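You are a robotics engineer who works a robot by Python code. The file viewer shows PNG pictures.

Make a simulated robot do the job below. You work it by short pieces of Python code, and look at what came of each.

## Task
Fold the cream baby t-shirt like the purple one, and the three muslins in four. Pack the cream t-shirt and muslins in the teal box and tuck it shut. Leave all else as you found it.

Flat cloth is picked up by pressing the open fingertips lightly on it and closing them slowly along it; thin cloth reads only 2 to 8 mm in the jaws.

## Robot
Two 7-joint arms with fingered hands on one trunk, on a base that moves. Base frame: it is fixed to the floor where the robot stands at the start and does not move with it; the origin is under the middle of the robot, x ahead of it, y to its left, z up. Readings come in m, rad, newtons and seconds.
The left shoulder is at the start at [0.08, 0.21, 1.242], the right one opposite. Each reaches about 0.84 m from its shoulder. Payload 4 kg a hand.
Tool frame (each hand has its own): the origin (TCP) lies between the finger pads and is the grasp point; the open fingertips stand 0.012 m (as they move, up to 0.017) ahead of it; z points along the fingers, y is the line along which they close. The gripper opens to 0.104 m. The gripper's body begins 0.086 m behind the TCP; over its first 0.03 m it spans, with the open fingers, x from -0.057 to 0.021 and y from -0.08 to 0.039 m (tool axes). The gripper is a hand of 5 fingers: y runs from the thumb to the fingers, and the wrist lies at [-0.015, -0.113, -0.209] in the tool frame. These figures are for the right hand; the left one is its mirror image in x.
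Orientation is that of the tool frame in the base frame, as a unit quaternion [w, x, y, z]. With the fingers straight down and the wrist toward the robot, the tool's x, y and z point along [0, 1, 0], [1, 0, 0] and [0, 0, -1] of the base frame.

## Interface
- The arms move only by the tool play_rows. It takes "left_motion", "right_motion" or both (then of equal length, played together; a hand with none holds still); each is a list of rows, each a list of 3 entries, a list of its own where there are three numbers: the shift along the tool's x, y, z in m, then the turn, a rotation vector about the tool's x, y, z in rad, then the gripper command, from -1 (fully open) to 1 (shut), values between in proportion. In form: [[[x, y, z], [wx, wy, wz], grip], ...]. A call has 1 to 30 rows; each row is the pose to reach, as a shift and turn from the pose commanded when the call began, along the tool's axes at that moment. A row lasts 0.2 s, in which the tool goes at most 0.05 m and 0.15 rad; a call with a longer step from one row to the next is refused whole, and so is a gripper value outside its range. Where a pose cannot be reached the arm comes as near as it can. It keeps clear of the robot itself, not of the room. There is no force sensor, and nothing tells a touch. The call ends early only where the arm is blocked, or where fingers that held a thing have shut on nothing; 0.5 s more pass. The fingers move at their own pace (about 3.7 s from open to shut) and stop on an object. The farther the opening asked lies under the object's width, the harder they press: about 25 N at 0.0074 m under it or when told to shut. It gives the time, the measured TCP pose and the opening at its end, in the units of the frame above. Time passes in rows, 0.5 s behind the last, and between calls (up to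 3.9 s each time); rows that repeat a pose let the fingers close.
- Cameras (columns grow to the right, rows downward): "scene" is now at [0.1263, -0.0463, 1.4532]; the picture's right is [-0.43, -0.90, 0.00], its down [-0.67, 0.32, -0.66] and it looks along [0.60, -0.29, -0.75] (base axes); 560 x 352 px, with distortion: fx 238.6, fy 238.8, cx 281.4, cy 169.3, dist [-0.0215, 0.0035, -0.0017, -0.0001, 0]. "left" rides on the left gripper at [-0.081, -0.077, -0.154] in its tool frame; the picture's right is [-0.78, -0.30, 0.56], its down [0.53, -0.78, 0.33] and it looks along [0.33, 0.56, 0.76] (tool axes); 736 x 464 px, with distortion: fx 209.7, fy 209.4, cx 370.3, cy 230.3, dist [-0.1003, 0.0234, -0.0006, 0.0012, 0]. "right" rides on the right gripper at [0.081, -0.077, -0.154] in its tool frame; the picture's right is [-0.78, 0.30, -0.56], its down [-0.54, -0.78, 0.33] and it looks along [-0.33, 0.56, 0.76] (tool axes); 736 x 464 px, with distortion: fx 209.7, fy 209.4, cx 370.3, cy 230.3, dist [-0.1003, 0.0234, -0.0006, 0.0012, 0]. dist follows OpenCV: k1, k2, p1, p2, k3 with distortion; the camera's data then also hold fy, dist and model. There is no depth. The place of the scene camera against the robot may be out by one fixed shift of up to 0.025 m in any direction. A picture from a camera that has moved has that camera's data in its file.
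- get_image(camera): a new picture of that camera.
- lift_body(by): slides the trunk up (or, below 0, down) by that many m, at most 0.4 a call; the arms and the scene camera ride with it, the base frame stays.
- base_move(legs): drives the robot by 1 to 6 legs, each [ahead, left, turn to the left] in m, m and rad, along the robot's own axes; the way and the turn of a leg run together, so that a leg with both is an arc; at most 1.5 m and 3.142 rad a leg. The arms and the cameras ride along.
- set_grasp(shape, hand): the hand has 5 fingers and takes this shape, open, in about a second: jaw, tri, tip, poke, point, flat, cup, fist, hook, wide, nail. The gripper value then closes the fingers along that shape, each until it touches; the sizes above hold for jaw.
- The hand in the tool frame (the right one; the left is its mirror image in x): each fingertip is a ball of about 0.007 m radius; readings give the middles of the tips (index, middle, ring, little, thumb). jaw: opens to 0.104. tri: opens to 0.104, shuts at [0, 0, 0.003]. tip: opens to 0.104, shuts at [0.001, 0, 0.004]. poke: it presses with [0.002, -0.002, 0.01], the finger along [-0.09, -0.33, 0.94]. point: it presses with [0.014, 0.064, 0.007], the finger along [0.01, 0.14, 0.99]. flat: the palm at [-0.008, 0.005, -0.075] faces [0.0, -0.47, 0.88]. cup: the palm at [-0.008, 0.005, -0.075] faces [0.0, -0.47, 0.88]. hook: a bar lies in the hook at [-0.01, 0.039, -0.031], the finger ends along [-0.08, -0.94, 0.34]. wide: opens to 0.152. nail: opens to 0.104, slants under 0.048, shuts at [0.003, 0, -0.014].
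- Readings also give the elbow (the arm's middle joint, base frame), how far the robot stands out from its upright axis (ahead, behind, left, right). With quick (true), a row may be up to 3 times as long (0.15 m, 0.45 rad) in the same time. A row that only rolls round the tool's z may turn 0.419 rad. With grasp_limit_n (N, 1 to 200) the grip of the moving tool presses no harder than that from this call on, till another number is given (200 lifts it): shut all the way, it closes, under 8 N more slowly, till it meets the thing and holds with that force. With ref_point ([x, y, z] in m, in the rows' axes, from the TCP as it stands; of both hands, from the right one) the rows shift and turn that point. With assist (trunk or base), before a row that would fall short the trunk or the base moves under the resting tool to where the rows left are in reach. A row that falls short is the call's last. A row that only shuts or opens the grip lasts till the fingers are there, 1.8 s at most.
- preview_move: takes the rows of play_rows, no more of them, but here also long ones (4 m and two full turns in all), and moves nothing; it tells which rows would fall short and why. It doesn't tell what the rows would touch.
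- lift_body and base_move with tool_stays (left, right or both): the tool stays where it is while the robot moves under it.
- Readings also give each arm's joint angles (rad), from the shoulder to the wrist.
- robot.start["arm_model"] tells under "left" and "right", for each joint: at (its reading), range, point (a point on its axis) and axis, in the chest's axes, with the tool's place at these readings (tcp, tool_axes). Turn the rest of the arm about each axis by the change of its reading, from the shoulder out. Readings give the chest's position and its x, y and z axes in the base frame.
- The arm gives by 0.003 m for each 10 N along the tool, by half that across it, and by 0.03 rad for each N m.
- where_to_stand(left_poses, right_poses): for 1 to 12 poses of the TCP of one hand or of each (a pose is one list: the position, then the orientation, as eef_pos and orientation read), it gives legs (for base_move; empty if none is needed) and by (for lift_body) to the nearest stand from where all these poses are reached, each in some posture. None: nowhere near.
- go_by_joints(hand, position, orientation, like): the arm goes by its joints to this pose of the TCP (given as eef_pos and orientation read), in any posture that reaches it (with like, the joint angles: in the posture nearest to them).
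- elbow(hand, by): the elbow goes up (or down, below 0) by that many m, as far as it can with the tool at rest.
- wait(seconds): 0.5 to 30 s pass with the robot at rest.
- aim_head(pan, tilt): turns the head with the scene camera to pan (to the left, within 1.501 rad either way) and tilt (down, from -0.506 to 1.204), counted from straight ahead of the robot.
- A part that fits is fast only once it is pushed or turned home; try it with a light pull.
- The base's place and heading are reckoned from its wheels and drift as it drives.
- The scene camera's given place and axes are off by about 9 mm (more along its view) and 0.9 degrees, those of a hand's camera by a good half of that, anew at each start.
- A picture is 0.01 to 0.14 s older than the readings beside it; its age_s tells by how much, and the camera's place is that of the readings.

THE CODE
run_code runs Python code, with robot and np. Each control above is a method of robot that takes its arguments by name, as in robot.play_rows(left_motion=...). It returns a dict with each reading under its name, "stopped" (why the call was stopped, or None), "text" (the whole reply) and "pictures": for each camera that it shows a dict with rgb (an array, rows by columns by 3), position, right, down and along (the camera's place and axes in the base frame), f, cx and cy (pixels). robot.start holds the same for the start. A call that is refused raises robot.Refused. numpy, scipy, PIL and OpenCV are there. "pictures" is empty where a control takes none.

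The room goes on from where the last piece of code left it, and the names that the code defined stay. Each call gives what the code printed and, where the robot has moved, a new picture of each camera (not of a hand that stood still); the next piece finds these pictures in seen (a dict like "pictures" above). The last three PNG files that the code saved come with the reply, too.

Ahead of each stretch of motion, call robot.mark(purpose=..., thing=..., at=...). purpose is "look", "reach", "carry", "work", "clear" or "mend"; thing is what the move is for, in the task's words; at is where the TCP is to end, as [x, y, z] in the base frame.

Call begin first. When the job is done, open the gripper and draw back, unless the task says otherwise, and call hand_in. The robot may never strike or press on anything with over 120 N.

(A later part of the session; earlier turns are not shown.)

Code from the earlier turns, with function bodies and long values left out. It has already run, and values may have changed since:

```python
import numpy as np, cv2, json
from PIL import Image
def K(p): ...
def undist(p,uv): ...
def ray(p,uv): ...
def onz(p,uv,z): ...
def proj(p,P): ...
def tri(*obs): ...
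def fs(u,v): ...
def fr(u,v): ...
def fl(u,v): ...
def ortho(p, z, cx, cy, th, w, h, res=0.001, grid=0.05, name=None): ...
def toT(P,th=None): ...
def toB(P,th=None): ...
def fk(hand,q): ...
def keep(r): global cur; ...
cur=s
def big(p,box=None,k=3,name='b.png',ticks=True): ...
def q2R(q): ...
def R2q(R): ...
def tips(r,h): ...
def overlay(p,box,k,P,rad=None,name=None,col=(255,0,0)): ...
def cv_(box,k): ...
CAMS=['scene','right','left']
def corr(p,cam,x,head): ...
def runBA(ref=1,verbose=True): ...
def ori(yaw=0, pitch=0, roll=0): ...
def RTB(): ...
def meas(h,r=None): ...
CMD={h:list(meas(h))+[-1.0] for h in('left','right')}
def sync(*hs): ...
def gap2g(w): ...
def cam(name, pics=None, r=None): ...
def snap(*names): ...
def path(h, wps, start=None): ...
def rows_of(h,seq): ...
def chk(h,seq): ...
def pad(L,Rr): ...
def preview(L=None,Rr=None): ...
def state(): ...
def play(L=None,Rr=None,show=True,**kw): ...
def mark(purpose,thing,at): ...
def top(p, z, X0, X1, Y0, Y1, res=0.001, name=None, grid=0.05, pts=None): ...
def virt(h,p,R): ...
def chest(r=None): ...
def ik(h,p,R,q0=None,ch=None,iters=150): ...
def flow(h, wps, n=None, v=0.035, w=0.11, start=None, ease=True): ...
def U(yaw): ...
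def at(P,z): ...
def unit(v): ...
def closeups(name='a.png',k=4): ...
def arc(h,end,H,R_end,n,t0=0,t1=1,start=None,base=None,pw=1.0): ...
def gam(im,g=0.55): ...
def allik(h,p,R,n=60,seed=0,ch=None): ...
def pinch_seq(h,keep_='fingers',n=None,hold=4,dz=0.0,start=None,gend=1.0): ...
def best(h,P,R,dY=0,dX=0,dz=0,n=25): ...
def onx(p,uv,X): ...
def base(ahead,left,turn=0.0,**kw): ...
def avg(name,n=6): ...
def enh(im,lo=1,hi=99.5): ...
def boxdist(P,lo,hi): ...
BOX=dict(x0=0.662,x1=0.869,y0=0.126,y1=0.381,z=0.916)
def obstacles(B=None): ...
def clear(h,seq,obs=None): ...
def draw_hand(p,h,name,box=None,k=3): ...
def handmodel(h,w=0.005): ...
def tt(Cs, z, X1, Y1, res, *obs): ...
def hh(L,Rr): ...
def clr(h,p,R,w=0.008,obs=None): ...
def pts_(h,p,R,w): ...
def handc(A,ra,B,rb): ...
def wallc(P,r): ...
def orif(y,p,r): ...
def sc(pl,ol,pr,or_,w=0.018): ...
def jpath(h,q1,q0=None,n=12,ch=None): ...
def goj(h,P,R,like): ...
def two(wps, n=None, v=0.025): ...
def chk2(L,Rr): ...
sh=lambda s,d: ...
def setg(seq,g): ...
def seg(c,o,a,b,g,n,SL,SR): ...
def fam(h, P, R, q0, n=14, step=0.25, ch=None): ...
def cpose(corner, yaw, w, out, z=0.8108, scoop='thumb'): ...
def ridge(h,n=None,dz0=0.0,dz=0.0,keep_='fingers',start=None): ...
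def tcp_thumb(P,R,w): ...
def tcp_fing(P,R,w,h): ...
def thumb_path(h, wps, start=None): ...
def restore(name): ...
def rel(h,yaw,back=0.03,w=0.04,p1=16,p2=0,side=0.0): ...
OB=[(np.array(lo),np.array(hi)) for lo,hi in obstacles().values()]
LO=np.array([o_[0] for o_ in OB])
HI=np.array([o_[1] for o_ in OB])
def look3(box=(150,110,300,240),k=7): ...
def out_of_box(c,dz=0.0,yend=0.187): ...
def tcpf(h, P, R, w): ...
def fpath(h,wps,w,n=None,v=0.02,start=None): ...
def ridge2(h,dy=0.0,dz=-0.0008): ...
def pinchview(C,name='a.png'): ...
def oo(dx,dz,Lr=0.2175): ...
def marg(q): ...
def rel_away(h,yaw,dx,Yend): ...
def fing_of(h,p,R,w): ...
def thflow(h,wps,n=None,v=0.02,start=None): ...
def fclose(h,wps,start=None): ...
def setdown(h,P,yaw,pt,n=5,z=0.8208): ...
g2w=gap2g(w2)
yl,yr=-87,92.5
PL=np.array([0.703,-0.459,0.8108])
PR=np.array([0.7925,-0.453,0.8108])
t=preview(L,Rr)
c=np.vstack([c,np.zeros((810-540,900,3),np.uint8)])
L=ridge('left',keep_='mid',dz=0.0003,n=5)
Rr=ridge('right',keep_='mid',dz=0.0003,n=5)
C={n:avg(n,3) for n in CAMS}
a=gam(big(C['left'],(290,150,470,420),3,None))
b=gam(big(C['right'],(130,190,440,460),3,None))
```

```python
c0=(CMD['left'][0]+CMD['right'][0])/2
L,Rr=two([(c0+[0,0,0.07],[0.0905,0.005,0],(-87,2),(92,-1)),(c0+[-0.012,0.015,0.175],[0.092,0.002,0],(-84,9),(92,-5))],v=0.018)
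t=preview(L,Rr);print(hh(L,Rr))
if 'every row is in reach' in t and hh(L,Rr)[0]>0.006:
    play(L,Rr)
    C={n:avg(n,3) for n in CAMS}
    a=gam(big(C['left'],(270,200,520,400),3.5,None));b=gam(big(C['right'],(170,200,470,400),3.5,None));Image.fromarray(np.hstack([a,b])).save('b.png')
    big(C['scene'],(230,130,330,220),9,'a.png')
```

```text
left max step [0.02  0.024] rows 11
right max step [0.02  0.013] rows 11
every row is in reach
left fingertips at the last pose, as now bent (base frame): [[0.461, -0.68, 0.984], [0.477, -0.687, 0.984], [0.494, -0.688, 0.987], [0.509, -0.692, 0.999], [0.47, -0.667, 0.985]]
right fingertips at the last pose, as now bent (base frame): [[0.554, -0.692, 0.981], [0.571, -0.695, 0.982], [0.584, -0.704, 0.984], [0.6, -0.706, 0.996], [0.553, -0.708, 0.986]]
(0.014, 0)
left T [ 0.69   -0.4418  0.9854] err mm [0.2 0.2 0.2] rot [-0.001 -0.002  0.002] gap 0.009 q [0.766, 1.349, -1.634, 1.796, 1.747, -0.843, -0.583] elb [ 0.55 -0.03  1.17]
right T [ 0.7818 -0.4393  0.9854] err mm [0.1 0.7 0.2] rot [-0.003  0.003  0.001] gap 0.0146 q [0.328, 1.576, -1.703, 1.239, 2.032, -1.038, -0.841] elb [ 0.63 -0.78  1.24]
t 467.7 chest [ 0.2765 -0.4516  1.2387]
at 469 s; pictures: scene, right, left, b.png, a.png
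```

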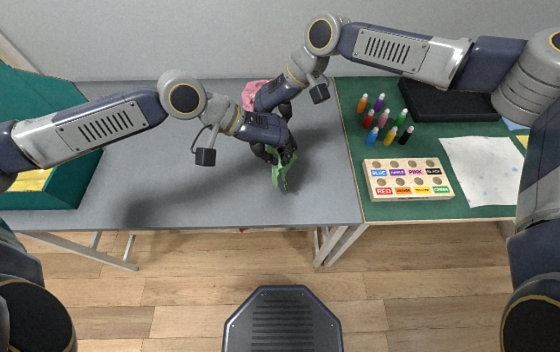

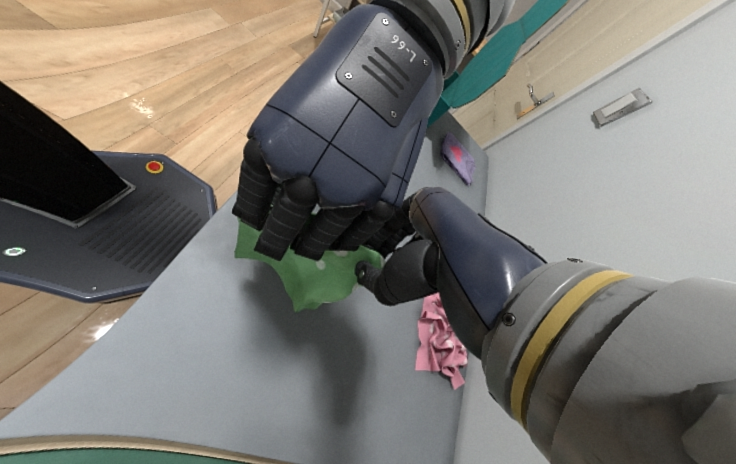

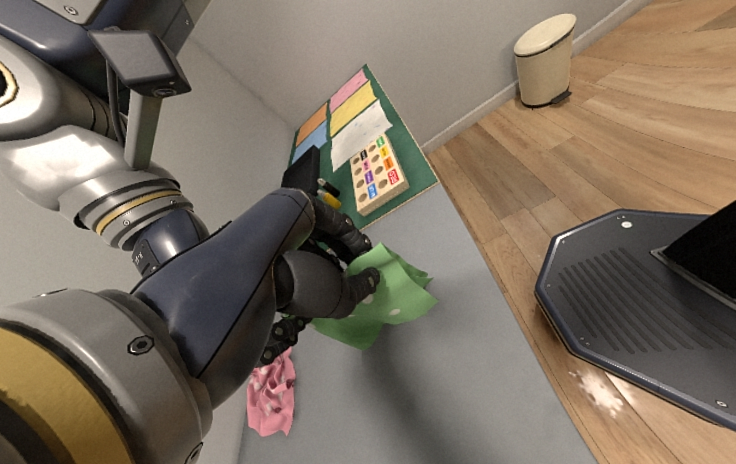

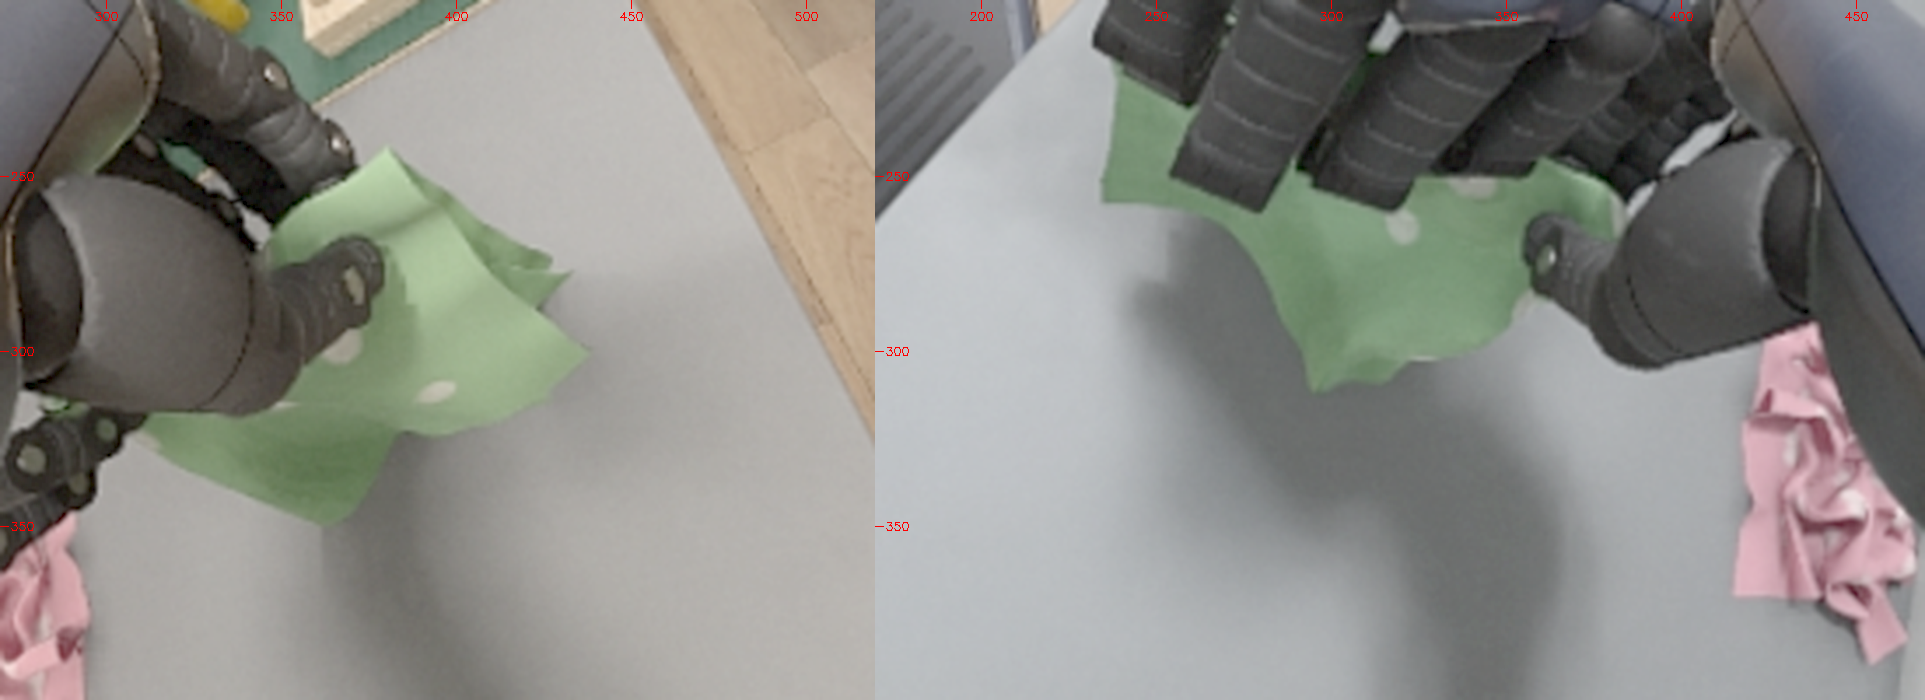

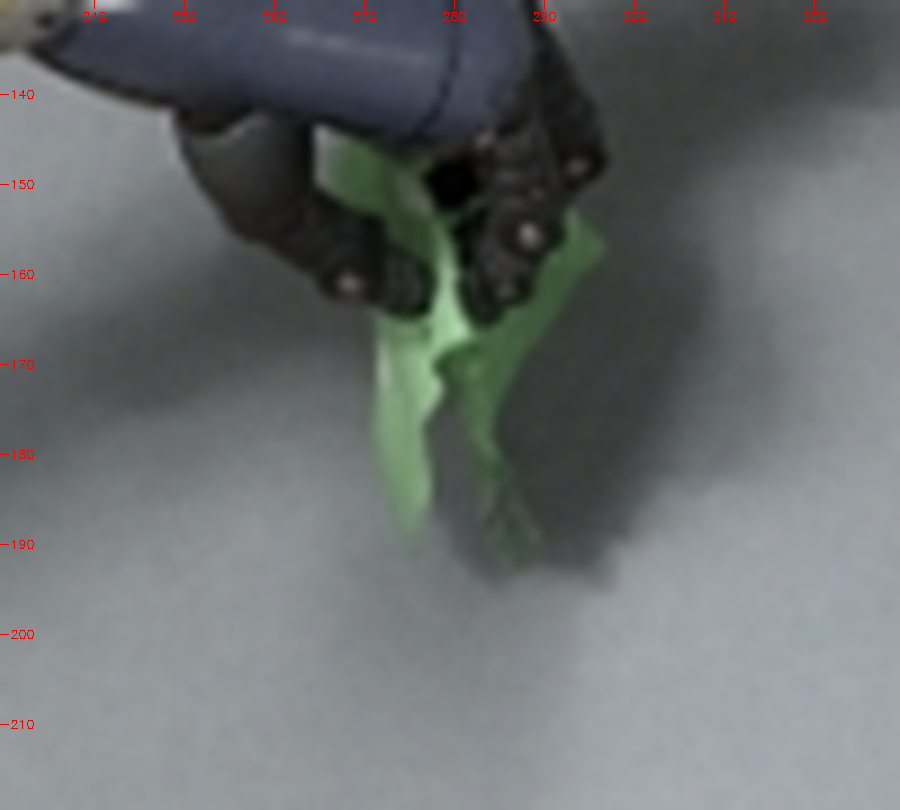

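```python
print('left half near',tri((C['left'],(438,300)),(C['scene'],(275.5,190))))
print('right half near outer',tri((C['left'],(427,275)),(C['scene'],(289.5,190)),(C['right'],(235,257))))
print('right half near inner',tri((C['left'],(433,277)),(C['scene'],(287,192.5))))
print('right half far',tri((C['right'],(295,311)),(C['scene'],(297,157))))
print('left half far',tri((C['left'],(364,350)),(C['scene'],(264.5,150))))
```

```text
left half near (array([ 0.6732, -0.4355,  0.8761]), [0.0015, 0.0015])
right half near outer (array([ 0.6764, -0.4731,  0.8695]), [0.0016, 0.0011, 0.0026])
right half near inner (array([ 0.6705, -0.4659,  0.8694]), [0.0, 0.0])
right half far (array([ 0.7642, -0.4962,  0.894 ]), [0.0013, 0.0013])
left half far (array([ 0.7967, -0.4057,  0.8734]), [0.0063, 0.0063])
at 469 s; pictures: none, as the robot has not moved
```

```python
cp,cR=chest();DB=np.array([0.338-cp[0],0.10-cp[1],0]);print(DB)
o=[0.091,0,0]
carry=[(np.array([0.745,0.135,1.04])-DB,[0.092,0,0],(-81,16),(92,-8,-3)),(np.array([0.748,0.165,1.07])-DB,o,(-78,19,3),(93,-10,-6))]
layM=[([0.754,0.16,1.02],[0.091,0,0.002],(-78,18,5),(94,-13,-7)),([0.755,0.155,0.96],[0.091,0,0],(-79,16,6),(95,-16,-7)),([0.755,0.160,0.936],o,(-79,15,7),(95,-16,-7)),
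([0.755,0.19,0.927],o,(-79,14,7),(95,-14,-7)),([0.755,0.228,0.912],o,(-79,10,7),(95,-11,-7)),([0.755,0.263,0.886],o,(-79,2,7),(95,-5,-7)),([0.755,0.29,0.86],o,(-79,-7,7),(95,3,-7))]
L,Rr=two(carry+[(np.array(c)-DB,o_,a,b) for c,o_,a,b in layM]);n0=len(two(carry)[0])
def relM(c,yend,SL,SR,off=np.zeros(3)):
    g24=gap2g(0.026);L,Rr=[],[];z=c[2]
    for c_,a,b,g,n in (([c[0],c[1],z-0.002],(-79,-14,7),(95,10,-7),g24,4),([c[0],yend,z-0.002],(-79,-24,7),(95,18,-7),None,4),([c[0],yend-0.003,z+0.045],(-79,-20,7),(95,16,-7),None,3)):
        l,r=seg(np.array(c_)-off,[0.091,0,0],a,b,g,n,L[-1] if L else SL,Rr[-1] if Rr else SR);L+=l;Rr+=r
    return L,Rr
L2,R2=relM([0.755,0.29,0.86],0.316,L[-1],Rr[-1],DB)
t=preview(L+L2,Rr+R2);print(chk2(sh(L[n0:],DB),sh(Rr[n0:],DB)),chk2(sh(L2,DB),sh(R2,DB)))
```

```text
[0.0615 0.5516 0.    ]
left max step [0.033 0.072] rows 29
right max step [0.033 0.064] rows 29
every row is in reach
left fingertips at the last pose, as now bent (base frame): [[0.501, -0.475, 0.898], [0.518, -0.48, 0.899], [0.534, -0.482, 0.905], [0.545, -0.49, 0.918], [0.509, -0.463, 0.905]]
right fingertips at the last pose, as now bent (base frame): [[0.592, -0.489, 0.905], [0.608, -0.492, 0.907], [0.621, -0.501, 0.911], [0.633, -0.507, 0.925], [0.591, -0.505, 0.904]]
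[0.0155 0.0093 0.0107] [0.0203 0.005  0.0094]
at 469 s; pictures: scene
```

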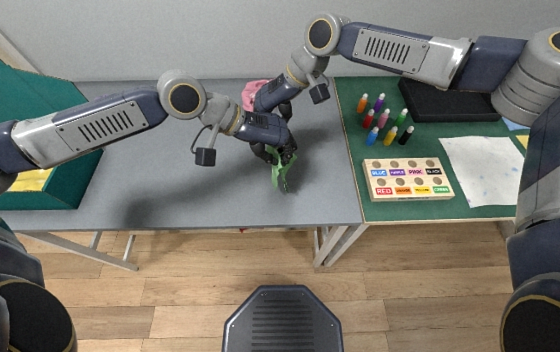

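```python
L,Rr=two(carry);mark('carry','folded green muslin into the teal box',(0.755,0.29,0.86));play(L,Rr)
base(float(DB[0]),float(DB[1]))
C={n:avg(n,3) for n in CAMS}
B=BOX;BOXP=np.array([[B['x0'],B['y0'],.916],[B['x1'],B['y0'],.916],[B['x1'],B['y1'],.916],[B['x0'],B['y1'],.916],[B['x0'],B['y0'],.801],[B['x0'],B['y1'],.801],[.865,.134,.804],[.865,.368,.804]])
overlay(C['scene'],(130,100,330,260),6,BOXP,name='a.png');overlay(C['left'],(300,200,600,464),3.5,BOXP,name='b.png');overlay(C['right'],(130,150,480,464),3,BOXP,name='c.png');
```

```text
left T [ 0.6408 -0.3865  1.07  ] err mm [-0.2  0.1  0. ] rot [ 0.001 -0.004  0.002] gap 0.009 q [1.18, 1.37, -1.485, 2.138, 1.855, -0.848, -0.553] elb [0.45 0.04 1.18]
right T [ 0.732  -0.3857  1.0703] err mm [0.  0.9 0.3] rot [0.004 0.003 0.004] gap 0.0146 q [0.211, 1.848, -1.682, 1.419, 1.998, -1.045, -0.527] elb [ 0.63 -0.74  1.32]
t 471.3 chest [ 0.2759 -0.4511  1.2385]
left T [0.7083 0.1695 1.07  ] err mm [0. 0. 0.] rot [0. 0. 0.] gap 0.009 q [1.182, 1.37, -1.485, 2.138, 1.857, -0.848, -0.553] elb [0.52 0.59 1.18]
right T [0.7996 0.1704 1.0702] err mm [0. 0. 0.] rot [0. 0. 0.] gap 0.0146 q [0.211, 1.848, -1.682, 1.419, 1.998, -1.045, -0.527] elb [ 0.7  -0.19  1.32]
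t 475.4 chest [0.3436 0.1051 1.2385]
[0.3528, -0.0343, -0.397]
at 476 s; pictures: scene, right, left, a.png, b.png, c.png
```

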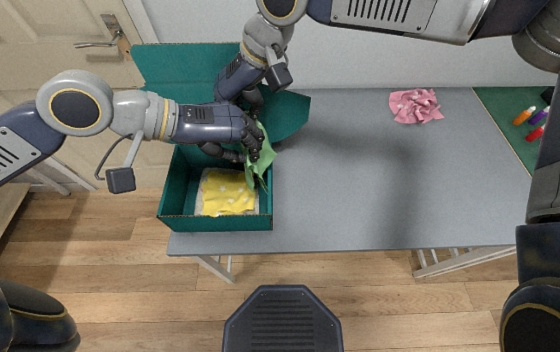

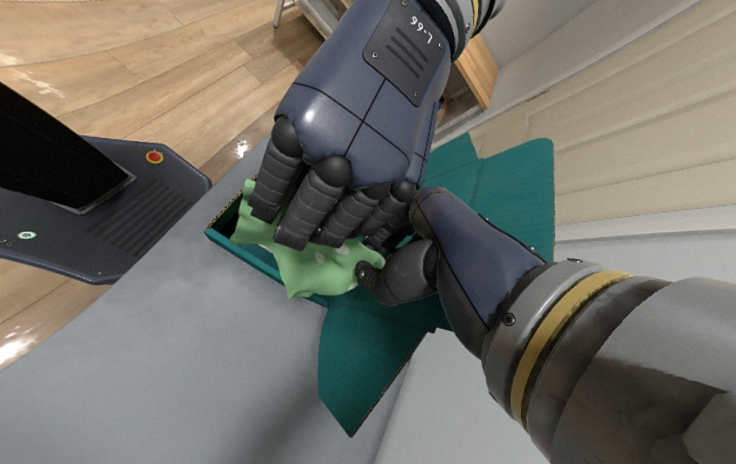

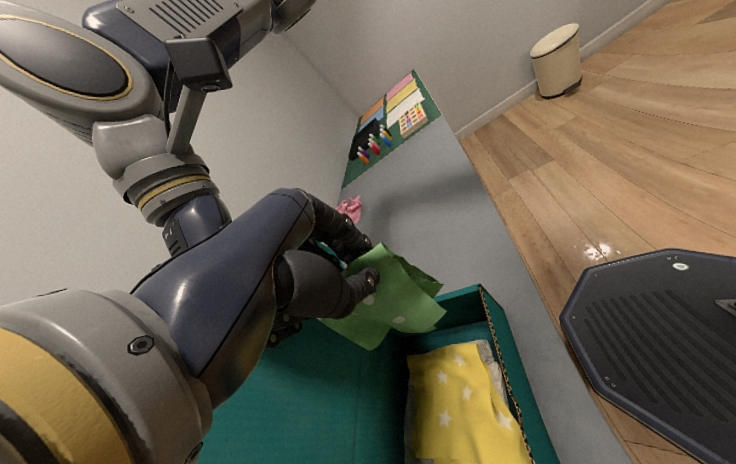

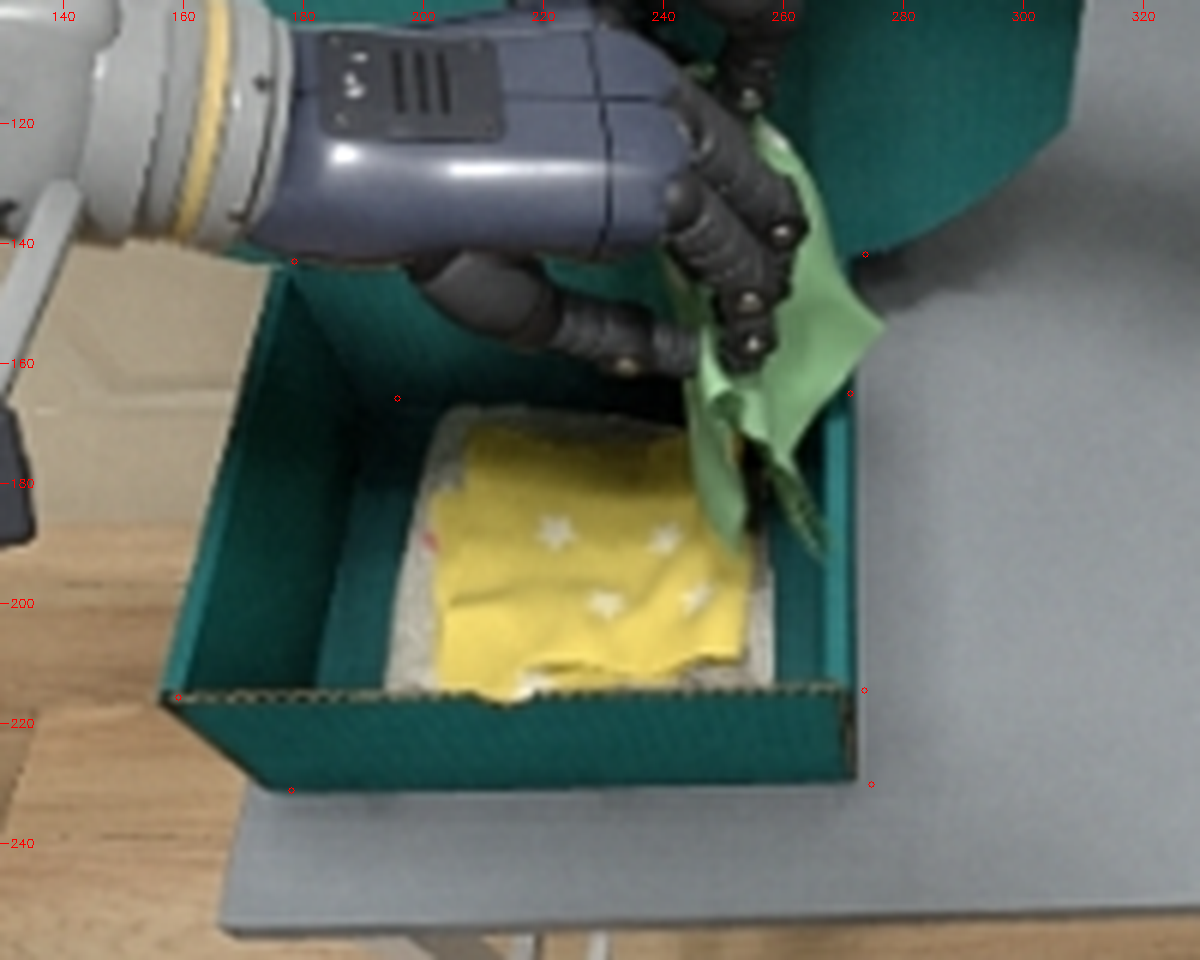

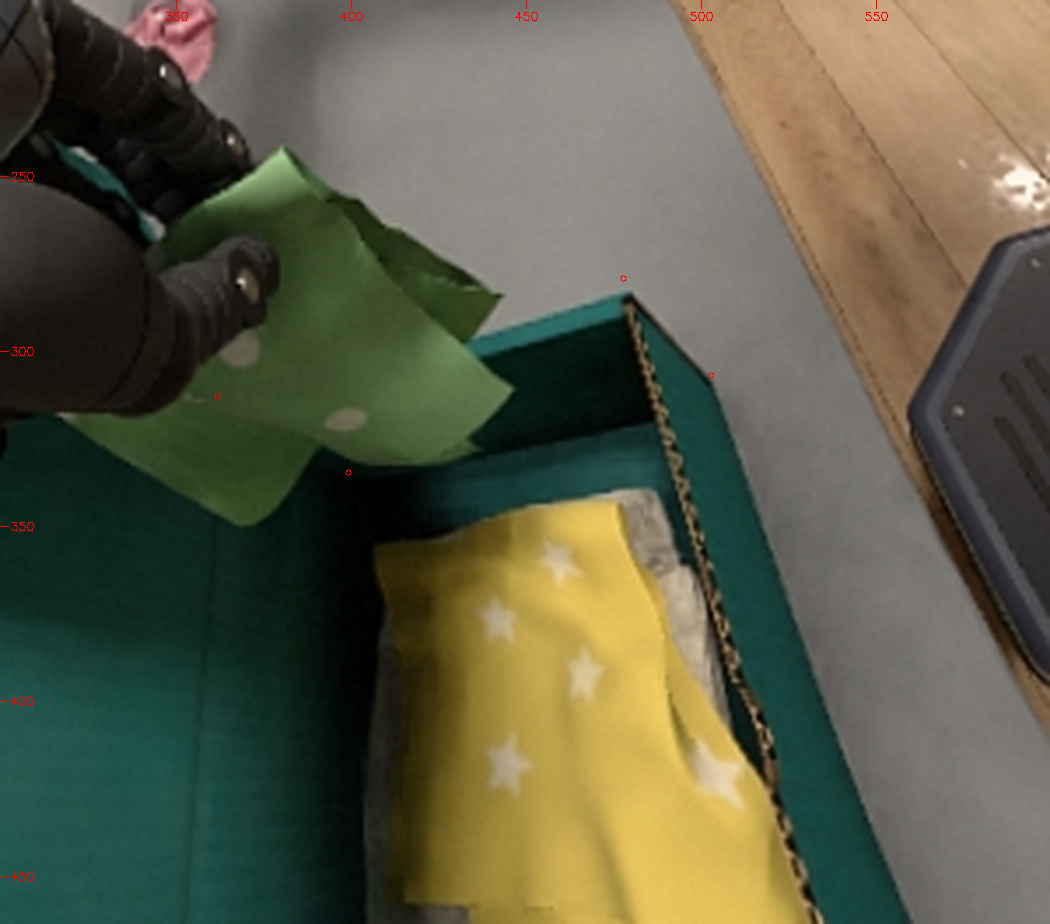

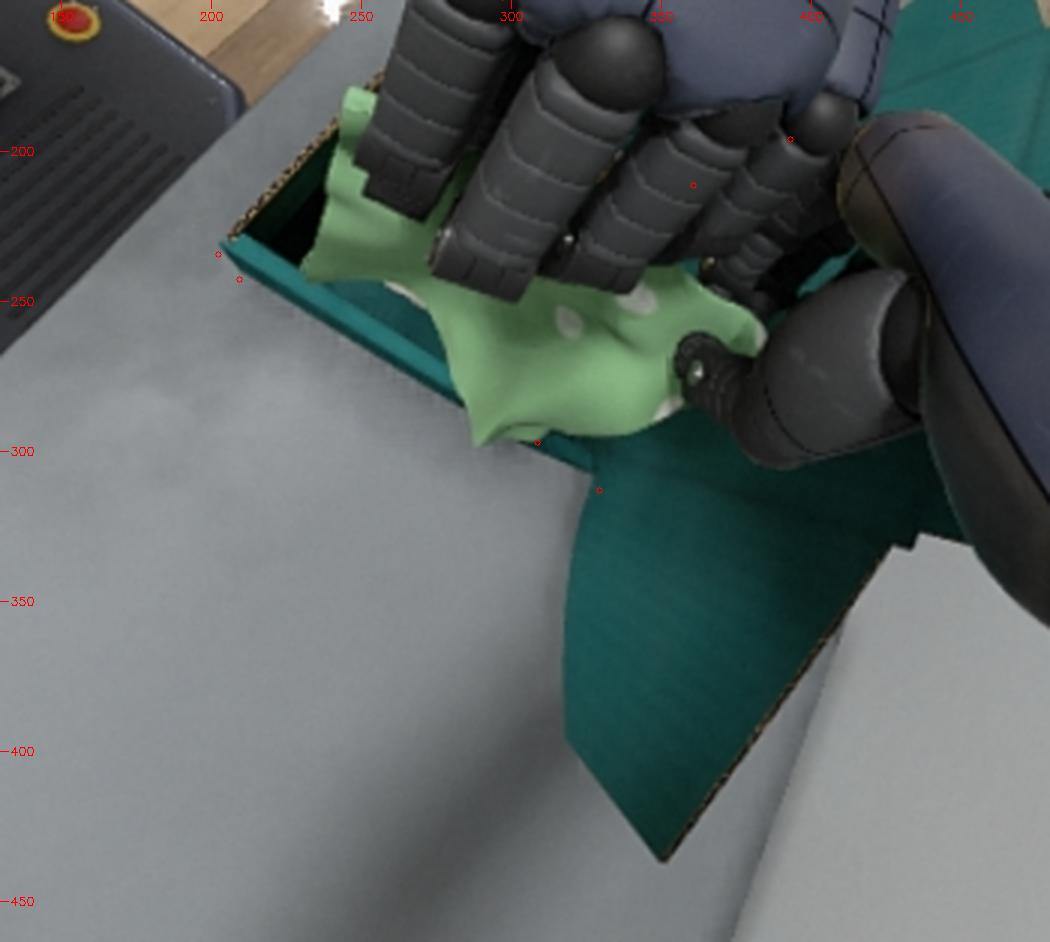

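```python
def setbox(**k):
    global OB,LO,HI
    BOX.update(**k);OB=[(np.array(lo),np.array(hi)) for lo,hi in obstacles().values()];LO=np.array([o_[0] for o_ in OB]);HI=np.array([o_[1] for o_ in OB])
setbox(y0=.130,y1=.388)
o=[0.091,0,0]
w1_=[([0.754,0.21,1.04],o,(-78,15,4),(93,-8,-6)),([0.755,0.213,0.99],o,(-79,14,5),(94,-10,-7)),([0.755,0.178,0.972],o,(-79,16,6),(95,-15,-7)),([0.755,0.166,0.952],o,(-79,16,7),(95,-16,-7))]
L,Rr=two(w1_,v=0.016);t=preview(L,Rr);print(chk2(L,Rr))
if 'every row is in reach' in t and min(chk2(L,Rr))>0.006:
    play(L,Rr);C=look3((170,110,320,240))
```

```text
left max step [0.019 0.022] rows 12
right max step [0.019 0.034] rows 12
every row is in reach
left fingertips at the last pose, as now bent (base frame): [[0.712, -0.128, 0.951], [0.728, -0.131, 0.954], [0.745, -0.129, 0.957], [0.758, -0.13, 0.971], [0.72, -0.114, 0.95]]
right fingertips at the last pose, as now bent (base frame): [[0.801, -0.142, 0.946], [0.818, -0.143, 0.947], [0.832, -0.15, 0.953], [0.846, -0.149, 0.965], [0.801, -0.156, 0.953]]
[0.0296 0.0138 0.0101]
left T [0.7098 0.1655 0.9517] err mm [ 0.3 -0.5 -0.3] rot [0.004 0.    0.004] gap 0.009 q [1.218, 1.147, -1.85, 2.082, 1.473, -0.691, -0.667] elb [0.5  0.58 1.12]
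right T [0.8004 0.1652 0.952 ] err mm [-0.1 -0.8  0. ] rot [ 0.003 -0.002  0.003] gap 0.0146 q [0.119, 1.672, -1.887, 1.393, 1.803, -0.904, -0.518] elb [ 0.71 -0.16  1.27]
t 479.2 chest [0.3436 0.1046 1.2381]
at 479 s; pictures: scene, right, left, a.png, b.png
```

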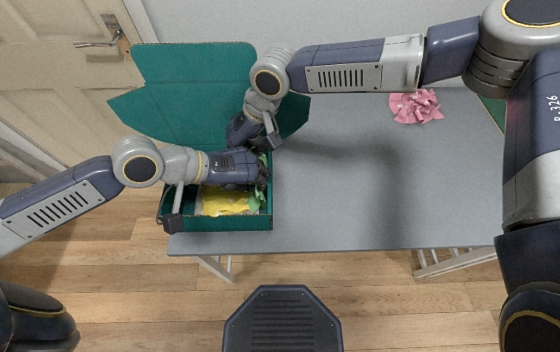

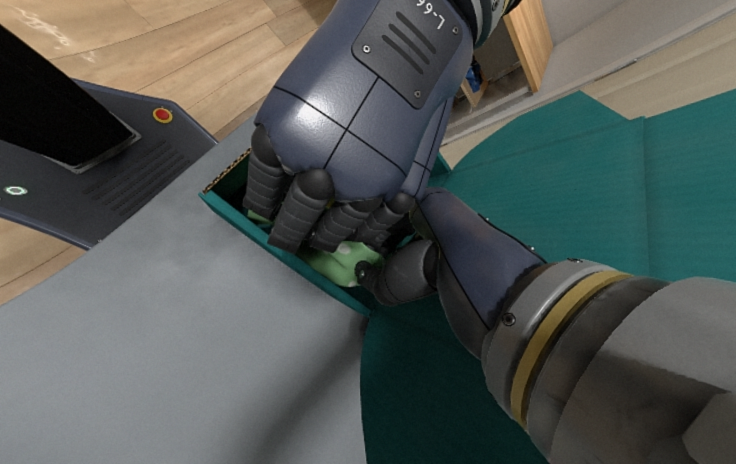

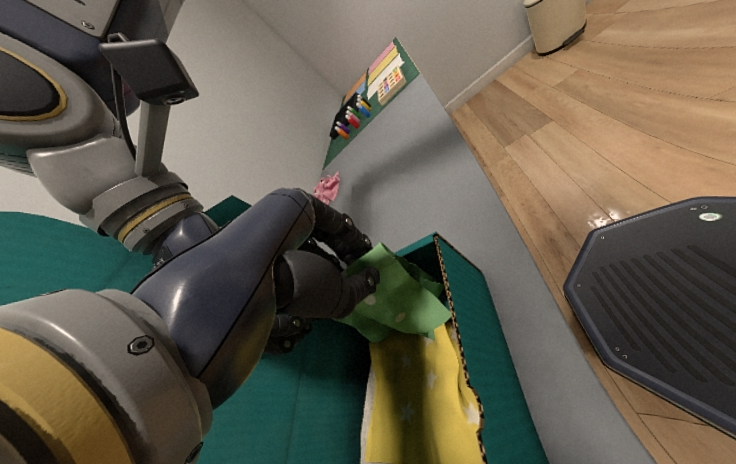

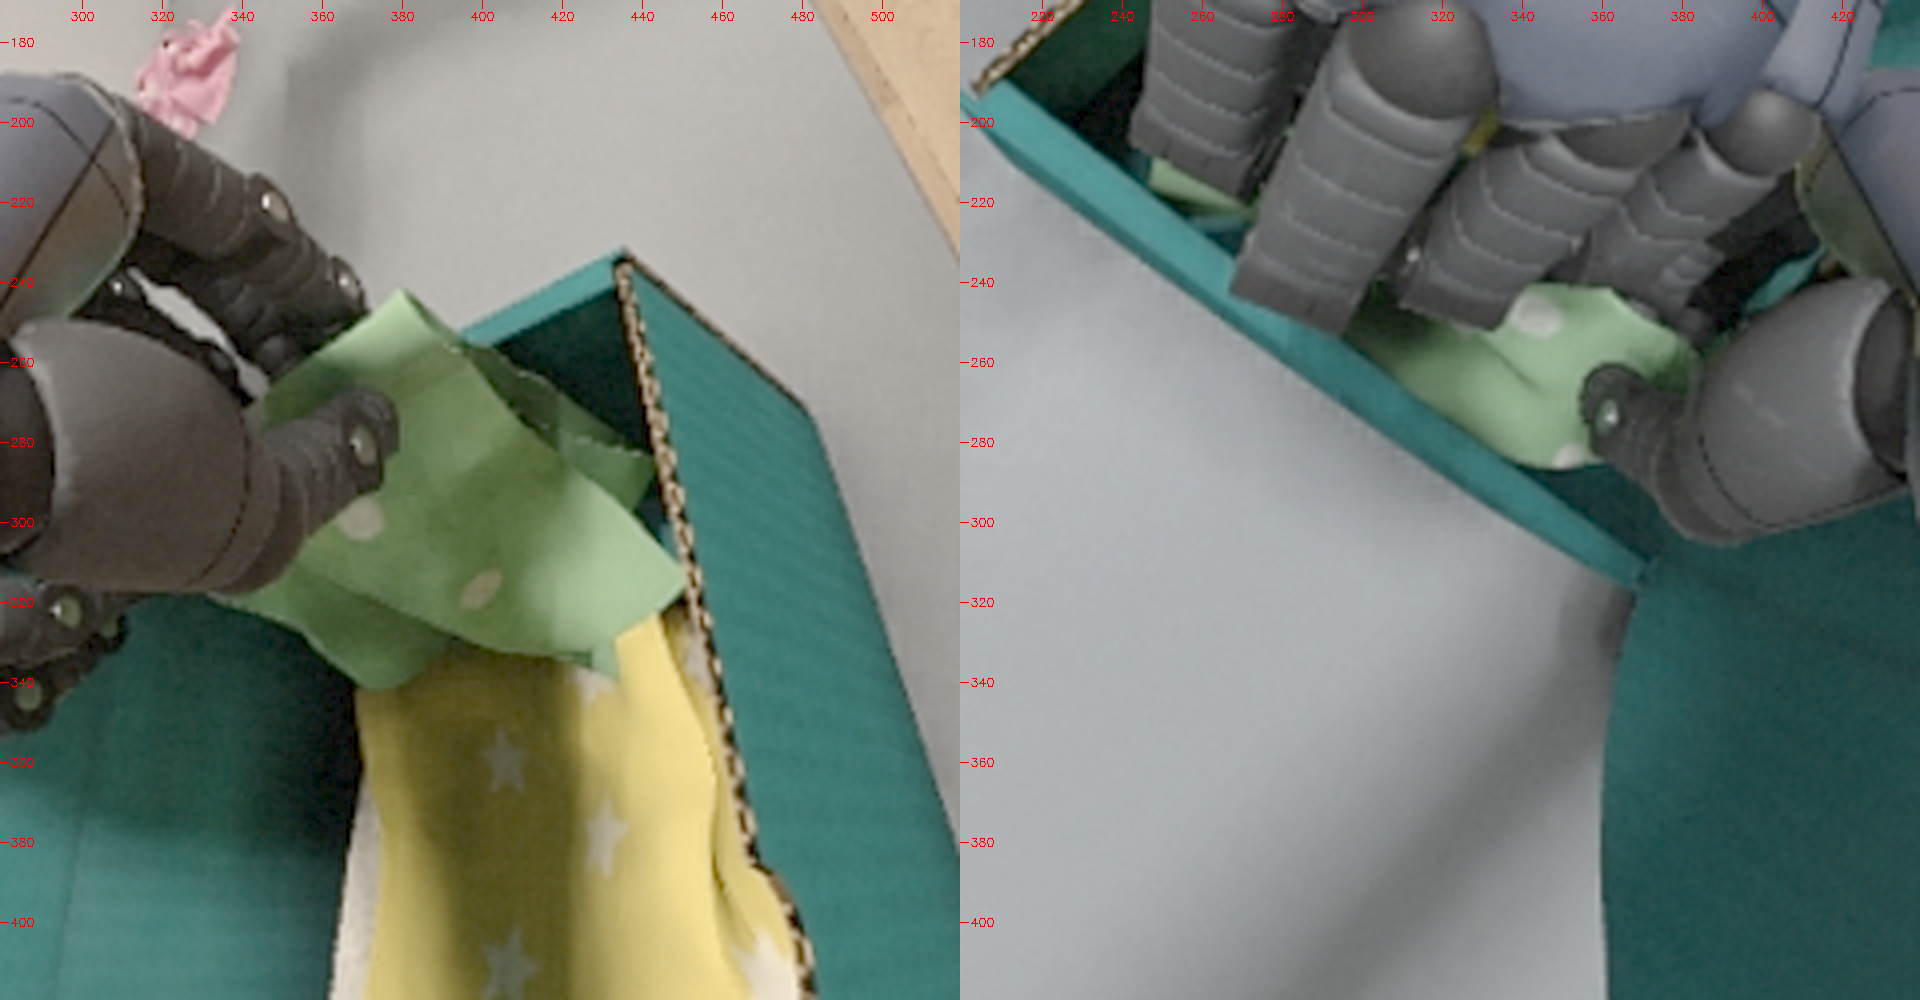

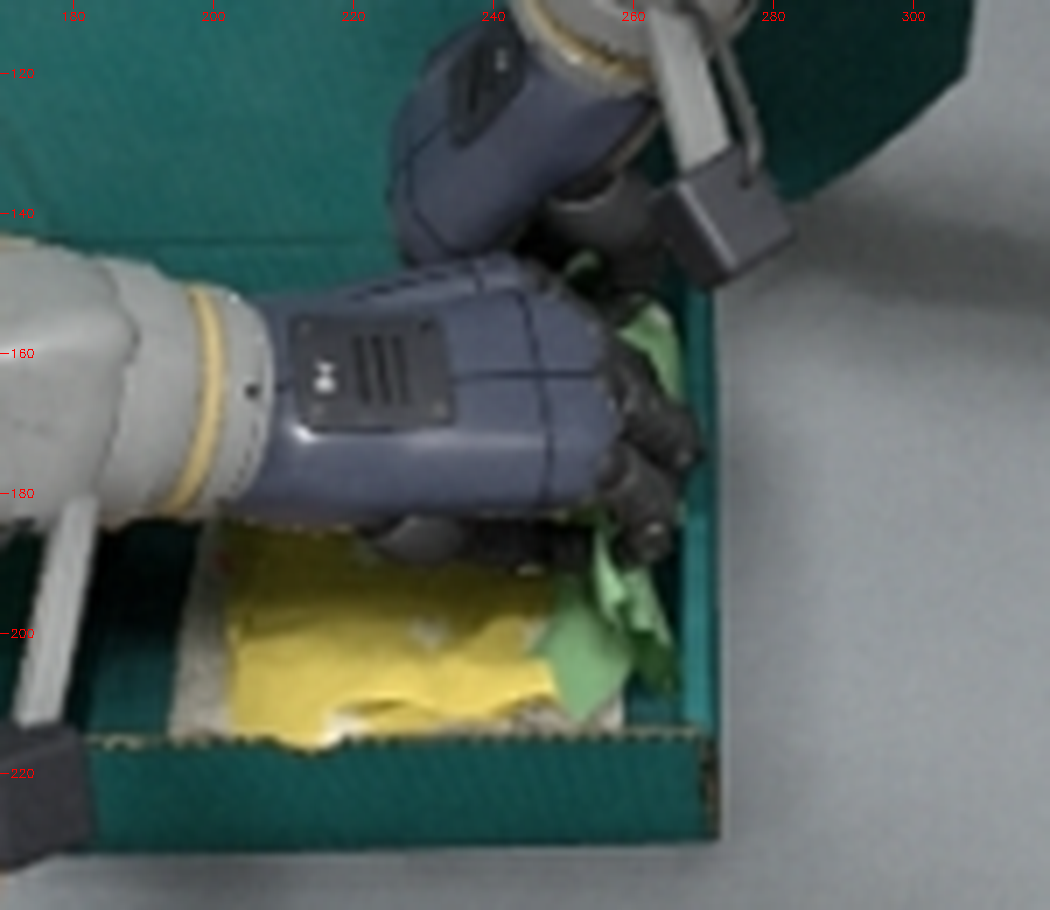

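```python
print(tri((C['left'],(433,339)),(C['scene'],(246,203))),tri((C['left'],(451,314)),(C['scene'],(252,212.5))))
L,Rr=two([([0.755,0.160,0.982],o,(-79,18,6),(95,-18,-7))],n=4);print(chk2(L,Rr))
mark('mend','green muslin: its edge caught on the yellow one',L[-1][0]);play(L,Rr);C=look3((170,110,320,240))
```

```text
(array([0.7253, 0.1997, 0.8332]), [0.0001, 0.0001]) (array([0.6935, 0.1809, 0.844 ]), [0.0003, 0.0003])
[0.0353 0.0157 0.0124]
left T [0.7093 0.1595 0.9823] err mm [-0.2 -0.5  0.3] rot [-0.001 -0.001 -0.003] gap 0.009 q [1.208, 1.18, -1.772, 2.11, 1.557, -0.716, -0.644] elb [0.5  0.58 1.13]
right T [0.8003 0.1584 0.9819] err mm [-0.2 -1.6 -0.1] rot [-0.004  0.003  0.003] gap 0.0146 q [0.127, 1.742, -1.855, 1.403, 1.857, -0.976, -0.524] elb [ 0.71 -0.17  1.3 ]
t 480.4 chest [0.3437 0.1043 1.2383]
at 481 s; pictures: scene, right, left, a.png, b.png
```

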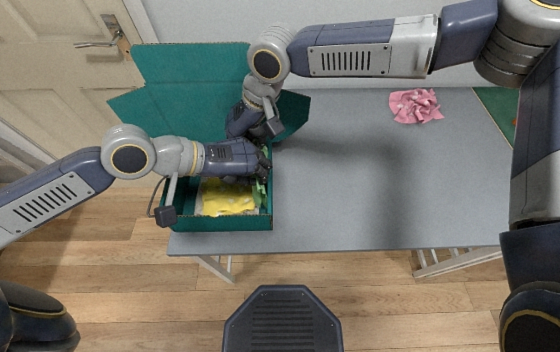

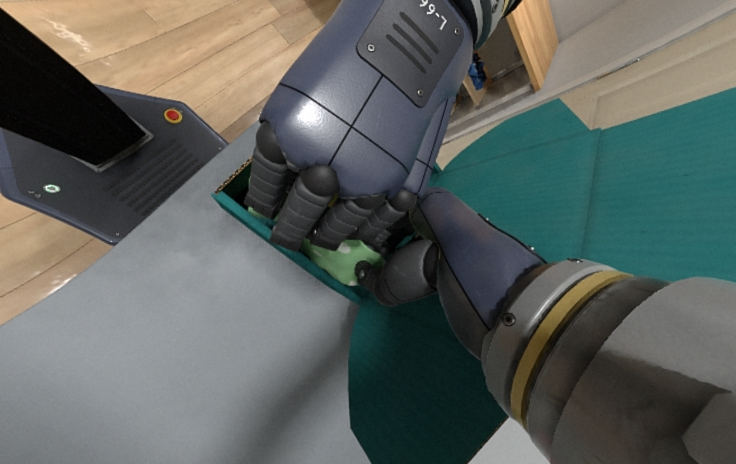

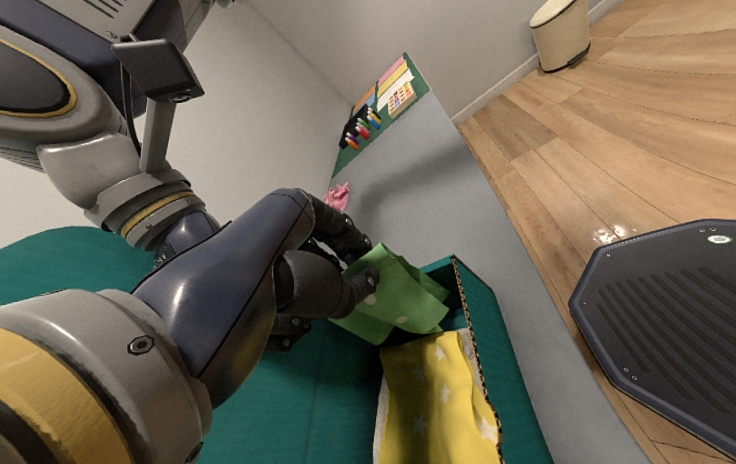

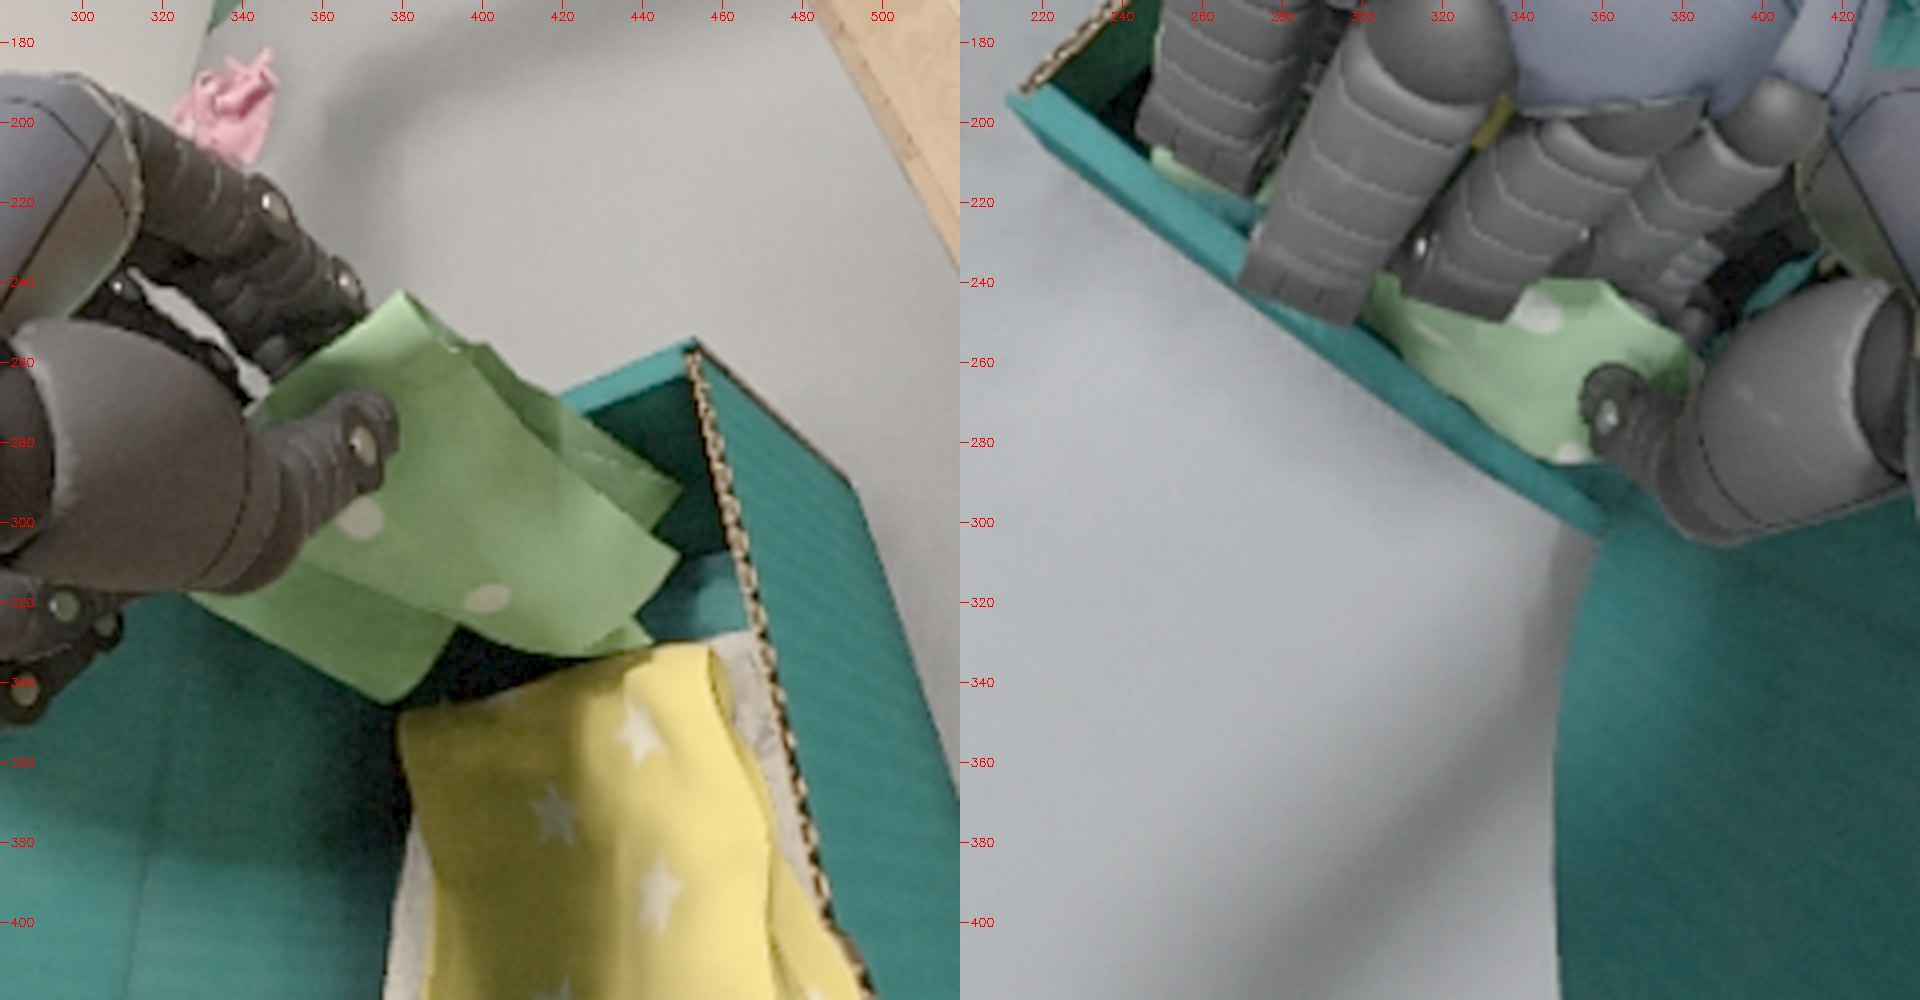

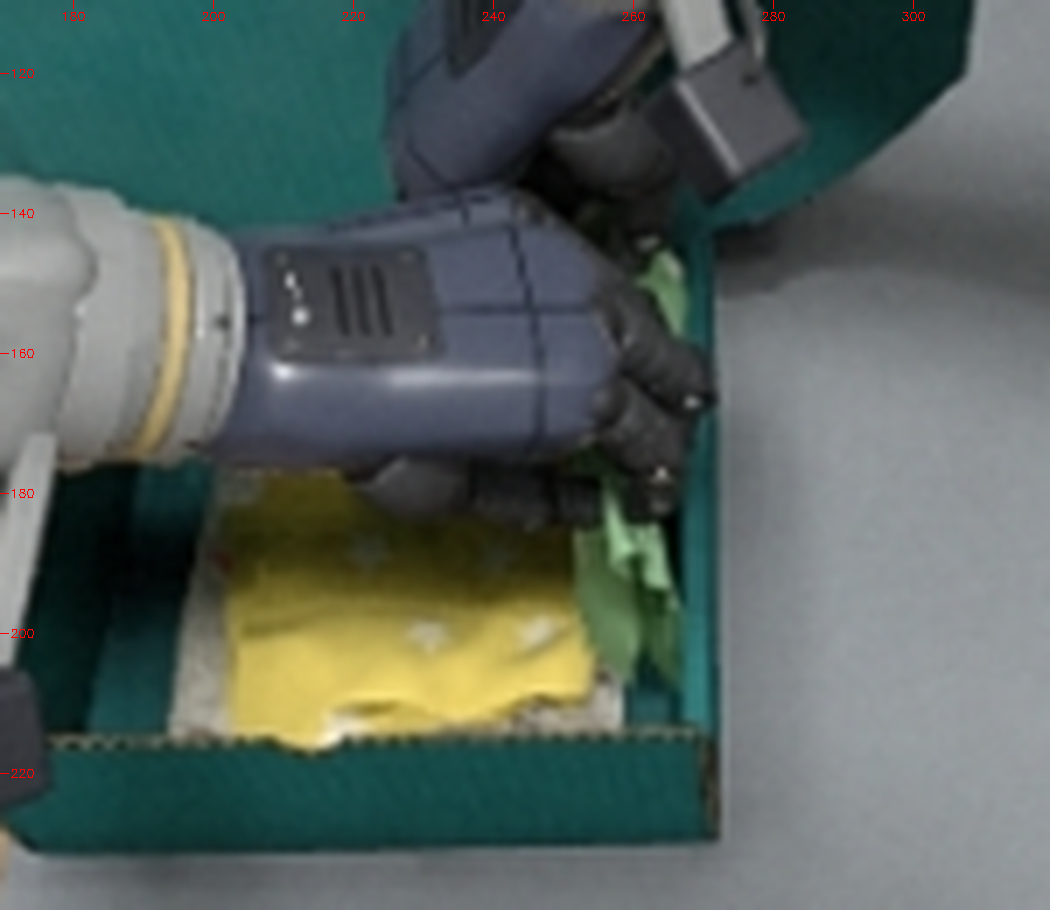

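```python
layM=[([0.755,0.160,0.948],o,(-79,18,7),(95,-18,-7)),([0.755,0.178,0.934],o,(-79,17,7),(95,-17,-7)),([0.755,0.205,0.926],o,(-79,15,7),(95,-15,-7)),([0.755,0.238,0.911],o,(-79,11,7),(95,-11,-7)),([0.755,0.270,0.886],o,(-79,3,7),(95,-5,-7)),([0.755,0.297,0.862],o,(-79,-6,7),(95,3,-7))]
L,Rr=two(layM,v=0.015);t=preview(L,Rr);print(chk2(L,Rr))
if 'every row is in reach' in t and min(chk2(L,Rr))>0.006:
    mark('carry','folded green muslin into the teal box',L[-1][0]);play(L,Rr);C=look3((150,110,300,240))
```

```text
left max step [0.016 0.053] rows 15
right max step [0.016 0.047] rows 15
every row is in reach
left fingertips at the last pose, as now bent (base frame): [[0.762, -0.005, 0.857], [0.778, -0.01, 0.859], [0.795, -0.01, 0.865], [0.806, -0.015, 0.878], [0.77, 0.008, 0.862]]
right fingertips at the last pose, as now bent (base frame): [[0.852, -0.019, 0.859], [0.868, -0.021, 0.861], [0.881, -0.03, 0.866], [0.895, -0.033, 0.88], [0.851, -0.035, 0.862]]
[0.0193 0.0093 0.0116]
left T [0.7099 0.2971 0.8622] err mm [0.4 0.1 0.2] rot [-0.002 -0.002 -0.002] gap 0.0087 q [1.309, 1.274, -2.012, 1.929, 1.431, -0.799, -0.827] elb [0.48 0.6  1.16]
right T [0.8013 0.2956 0.8622] err mm [ 0.8 -1.4  0.2] rot [ 0.    -0.006 -0.002] gap 0.0143 q [-0.096, 1.304, -1.813, 1.044, 1.829, -0.579, -0.763] elb [ 0.71 -0.1   1.16]
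t 484.2 chest [0.3434 0.1052 1.2389]
at 484 s; pictures: scene, right, left, a.png, b.png
```

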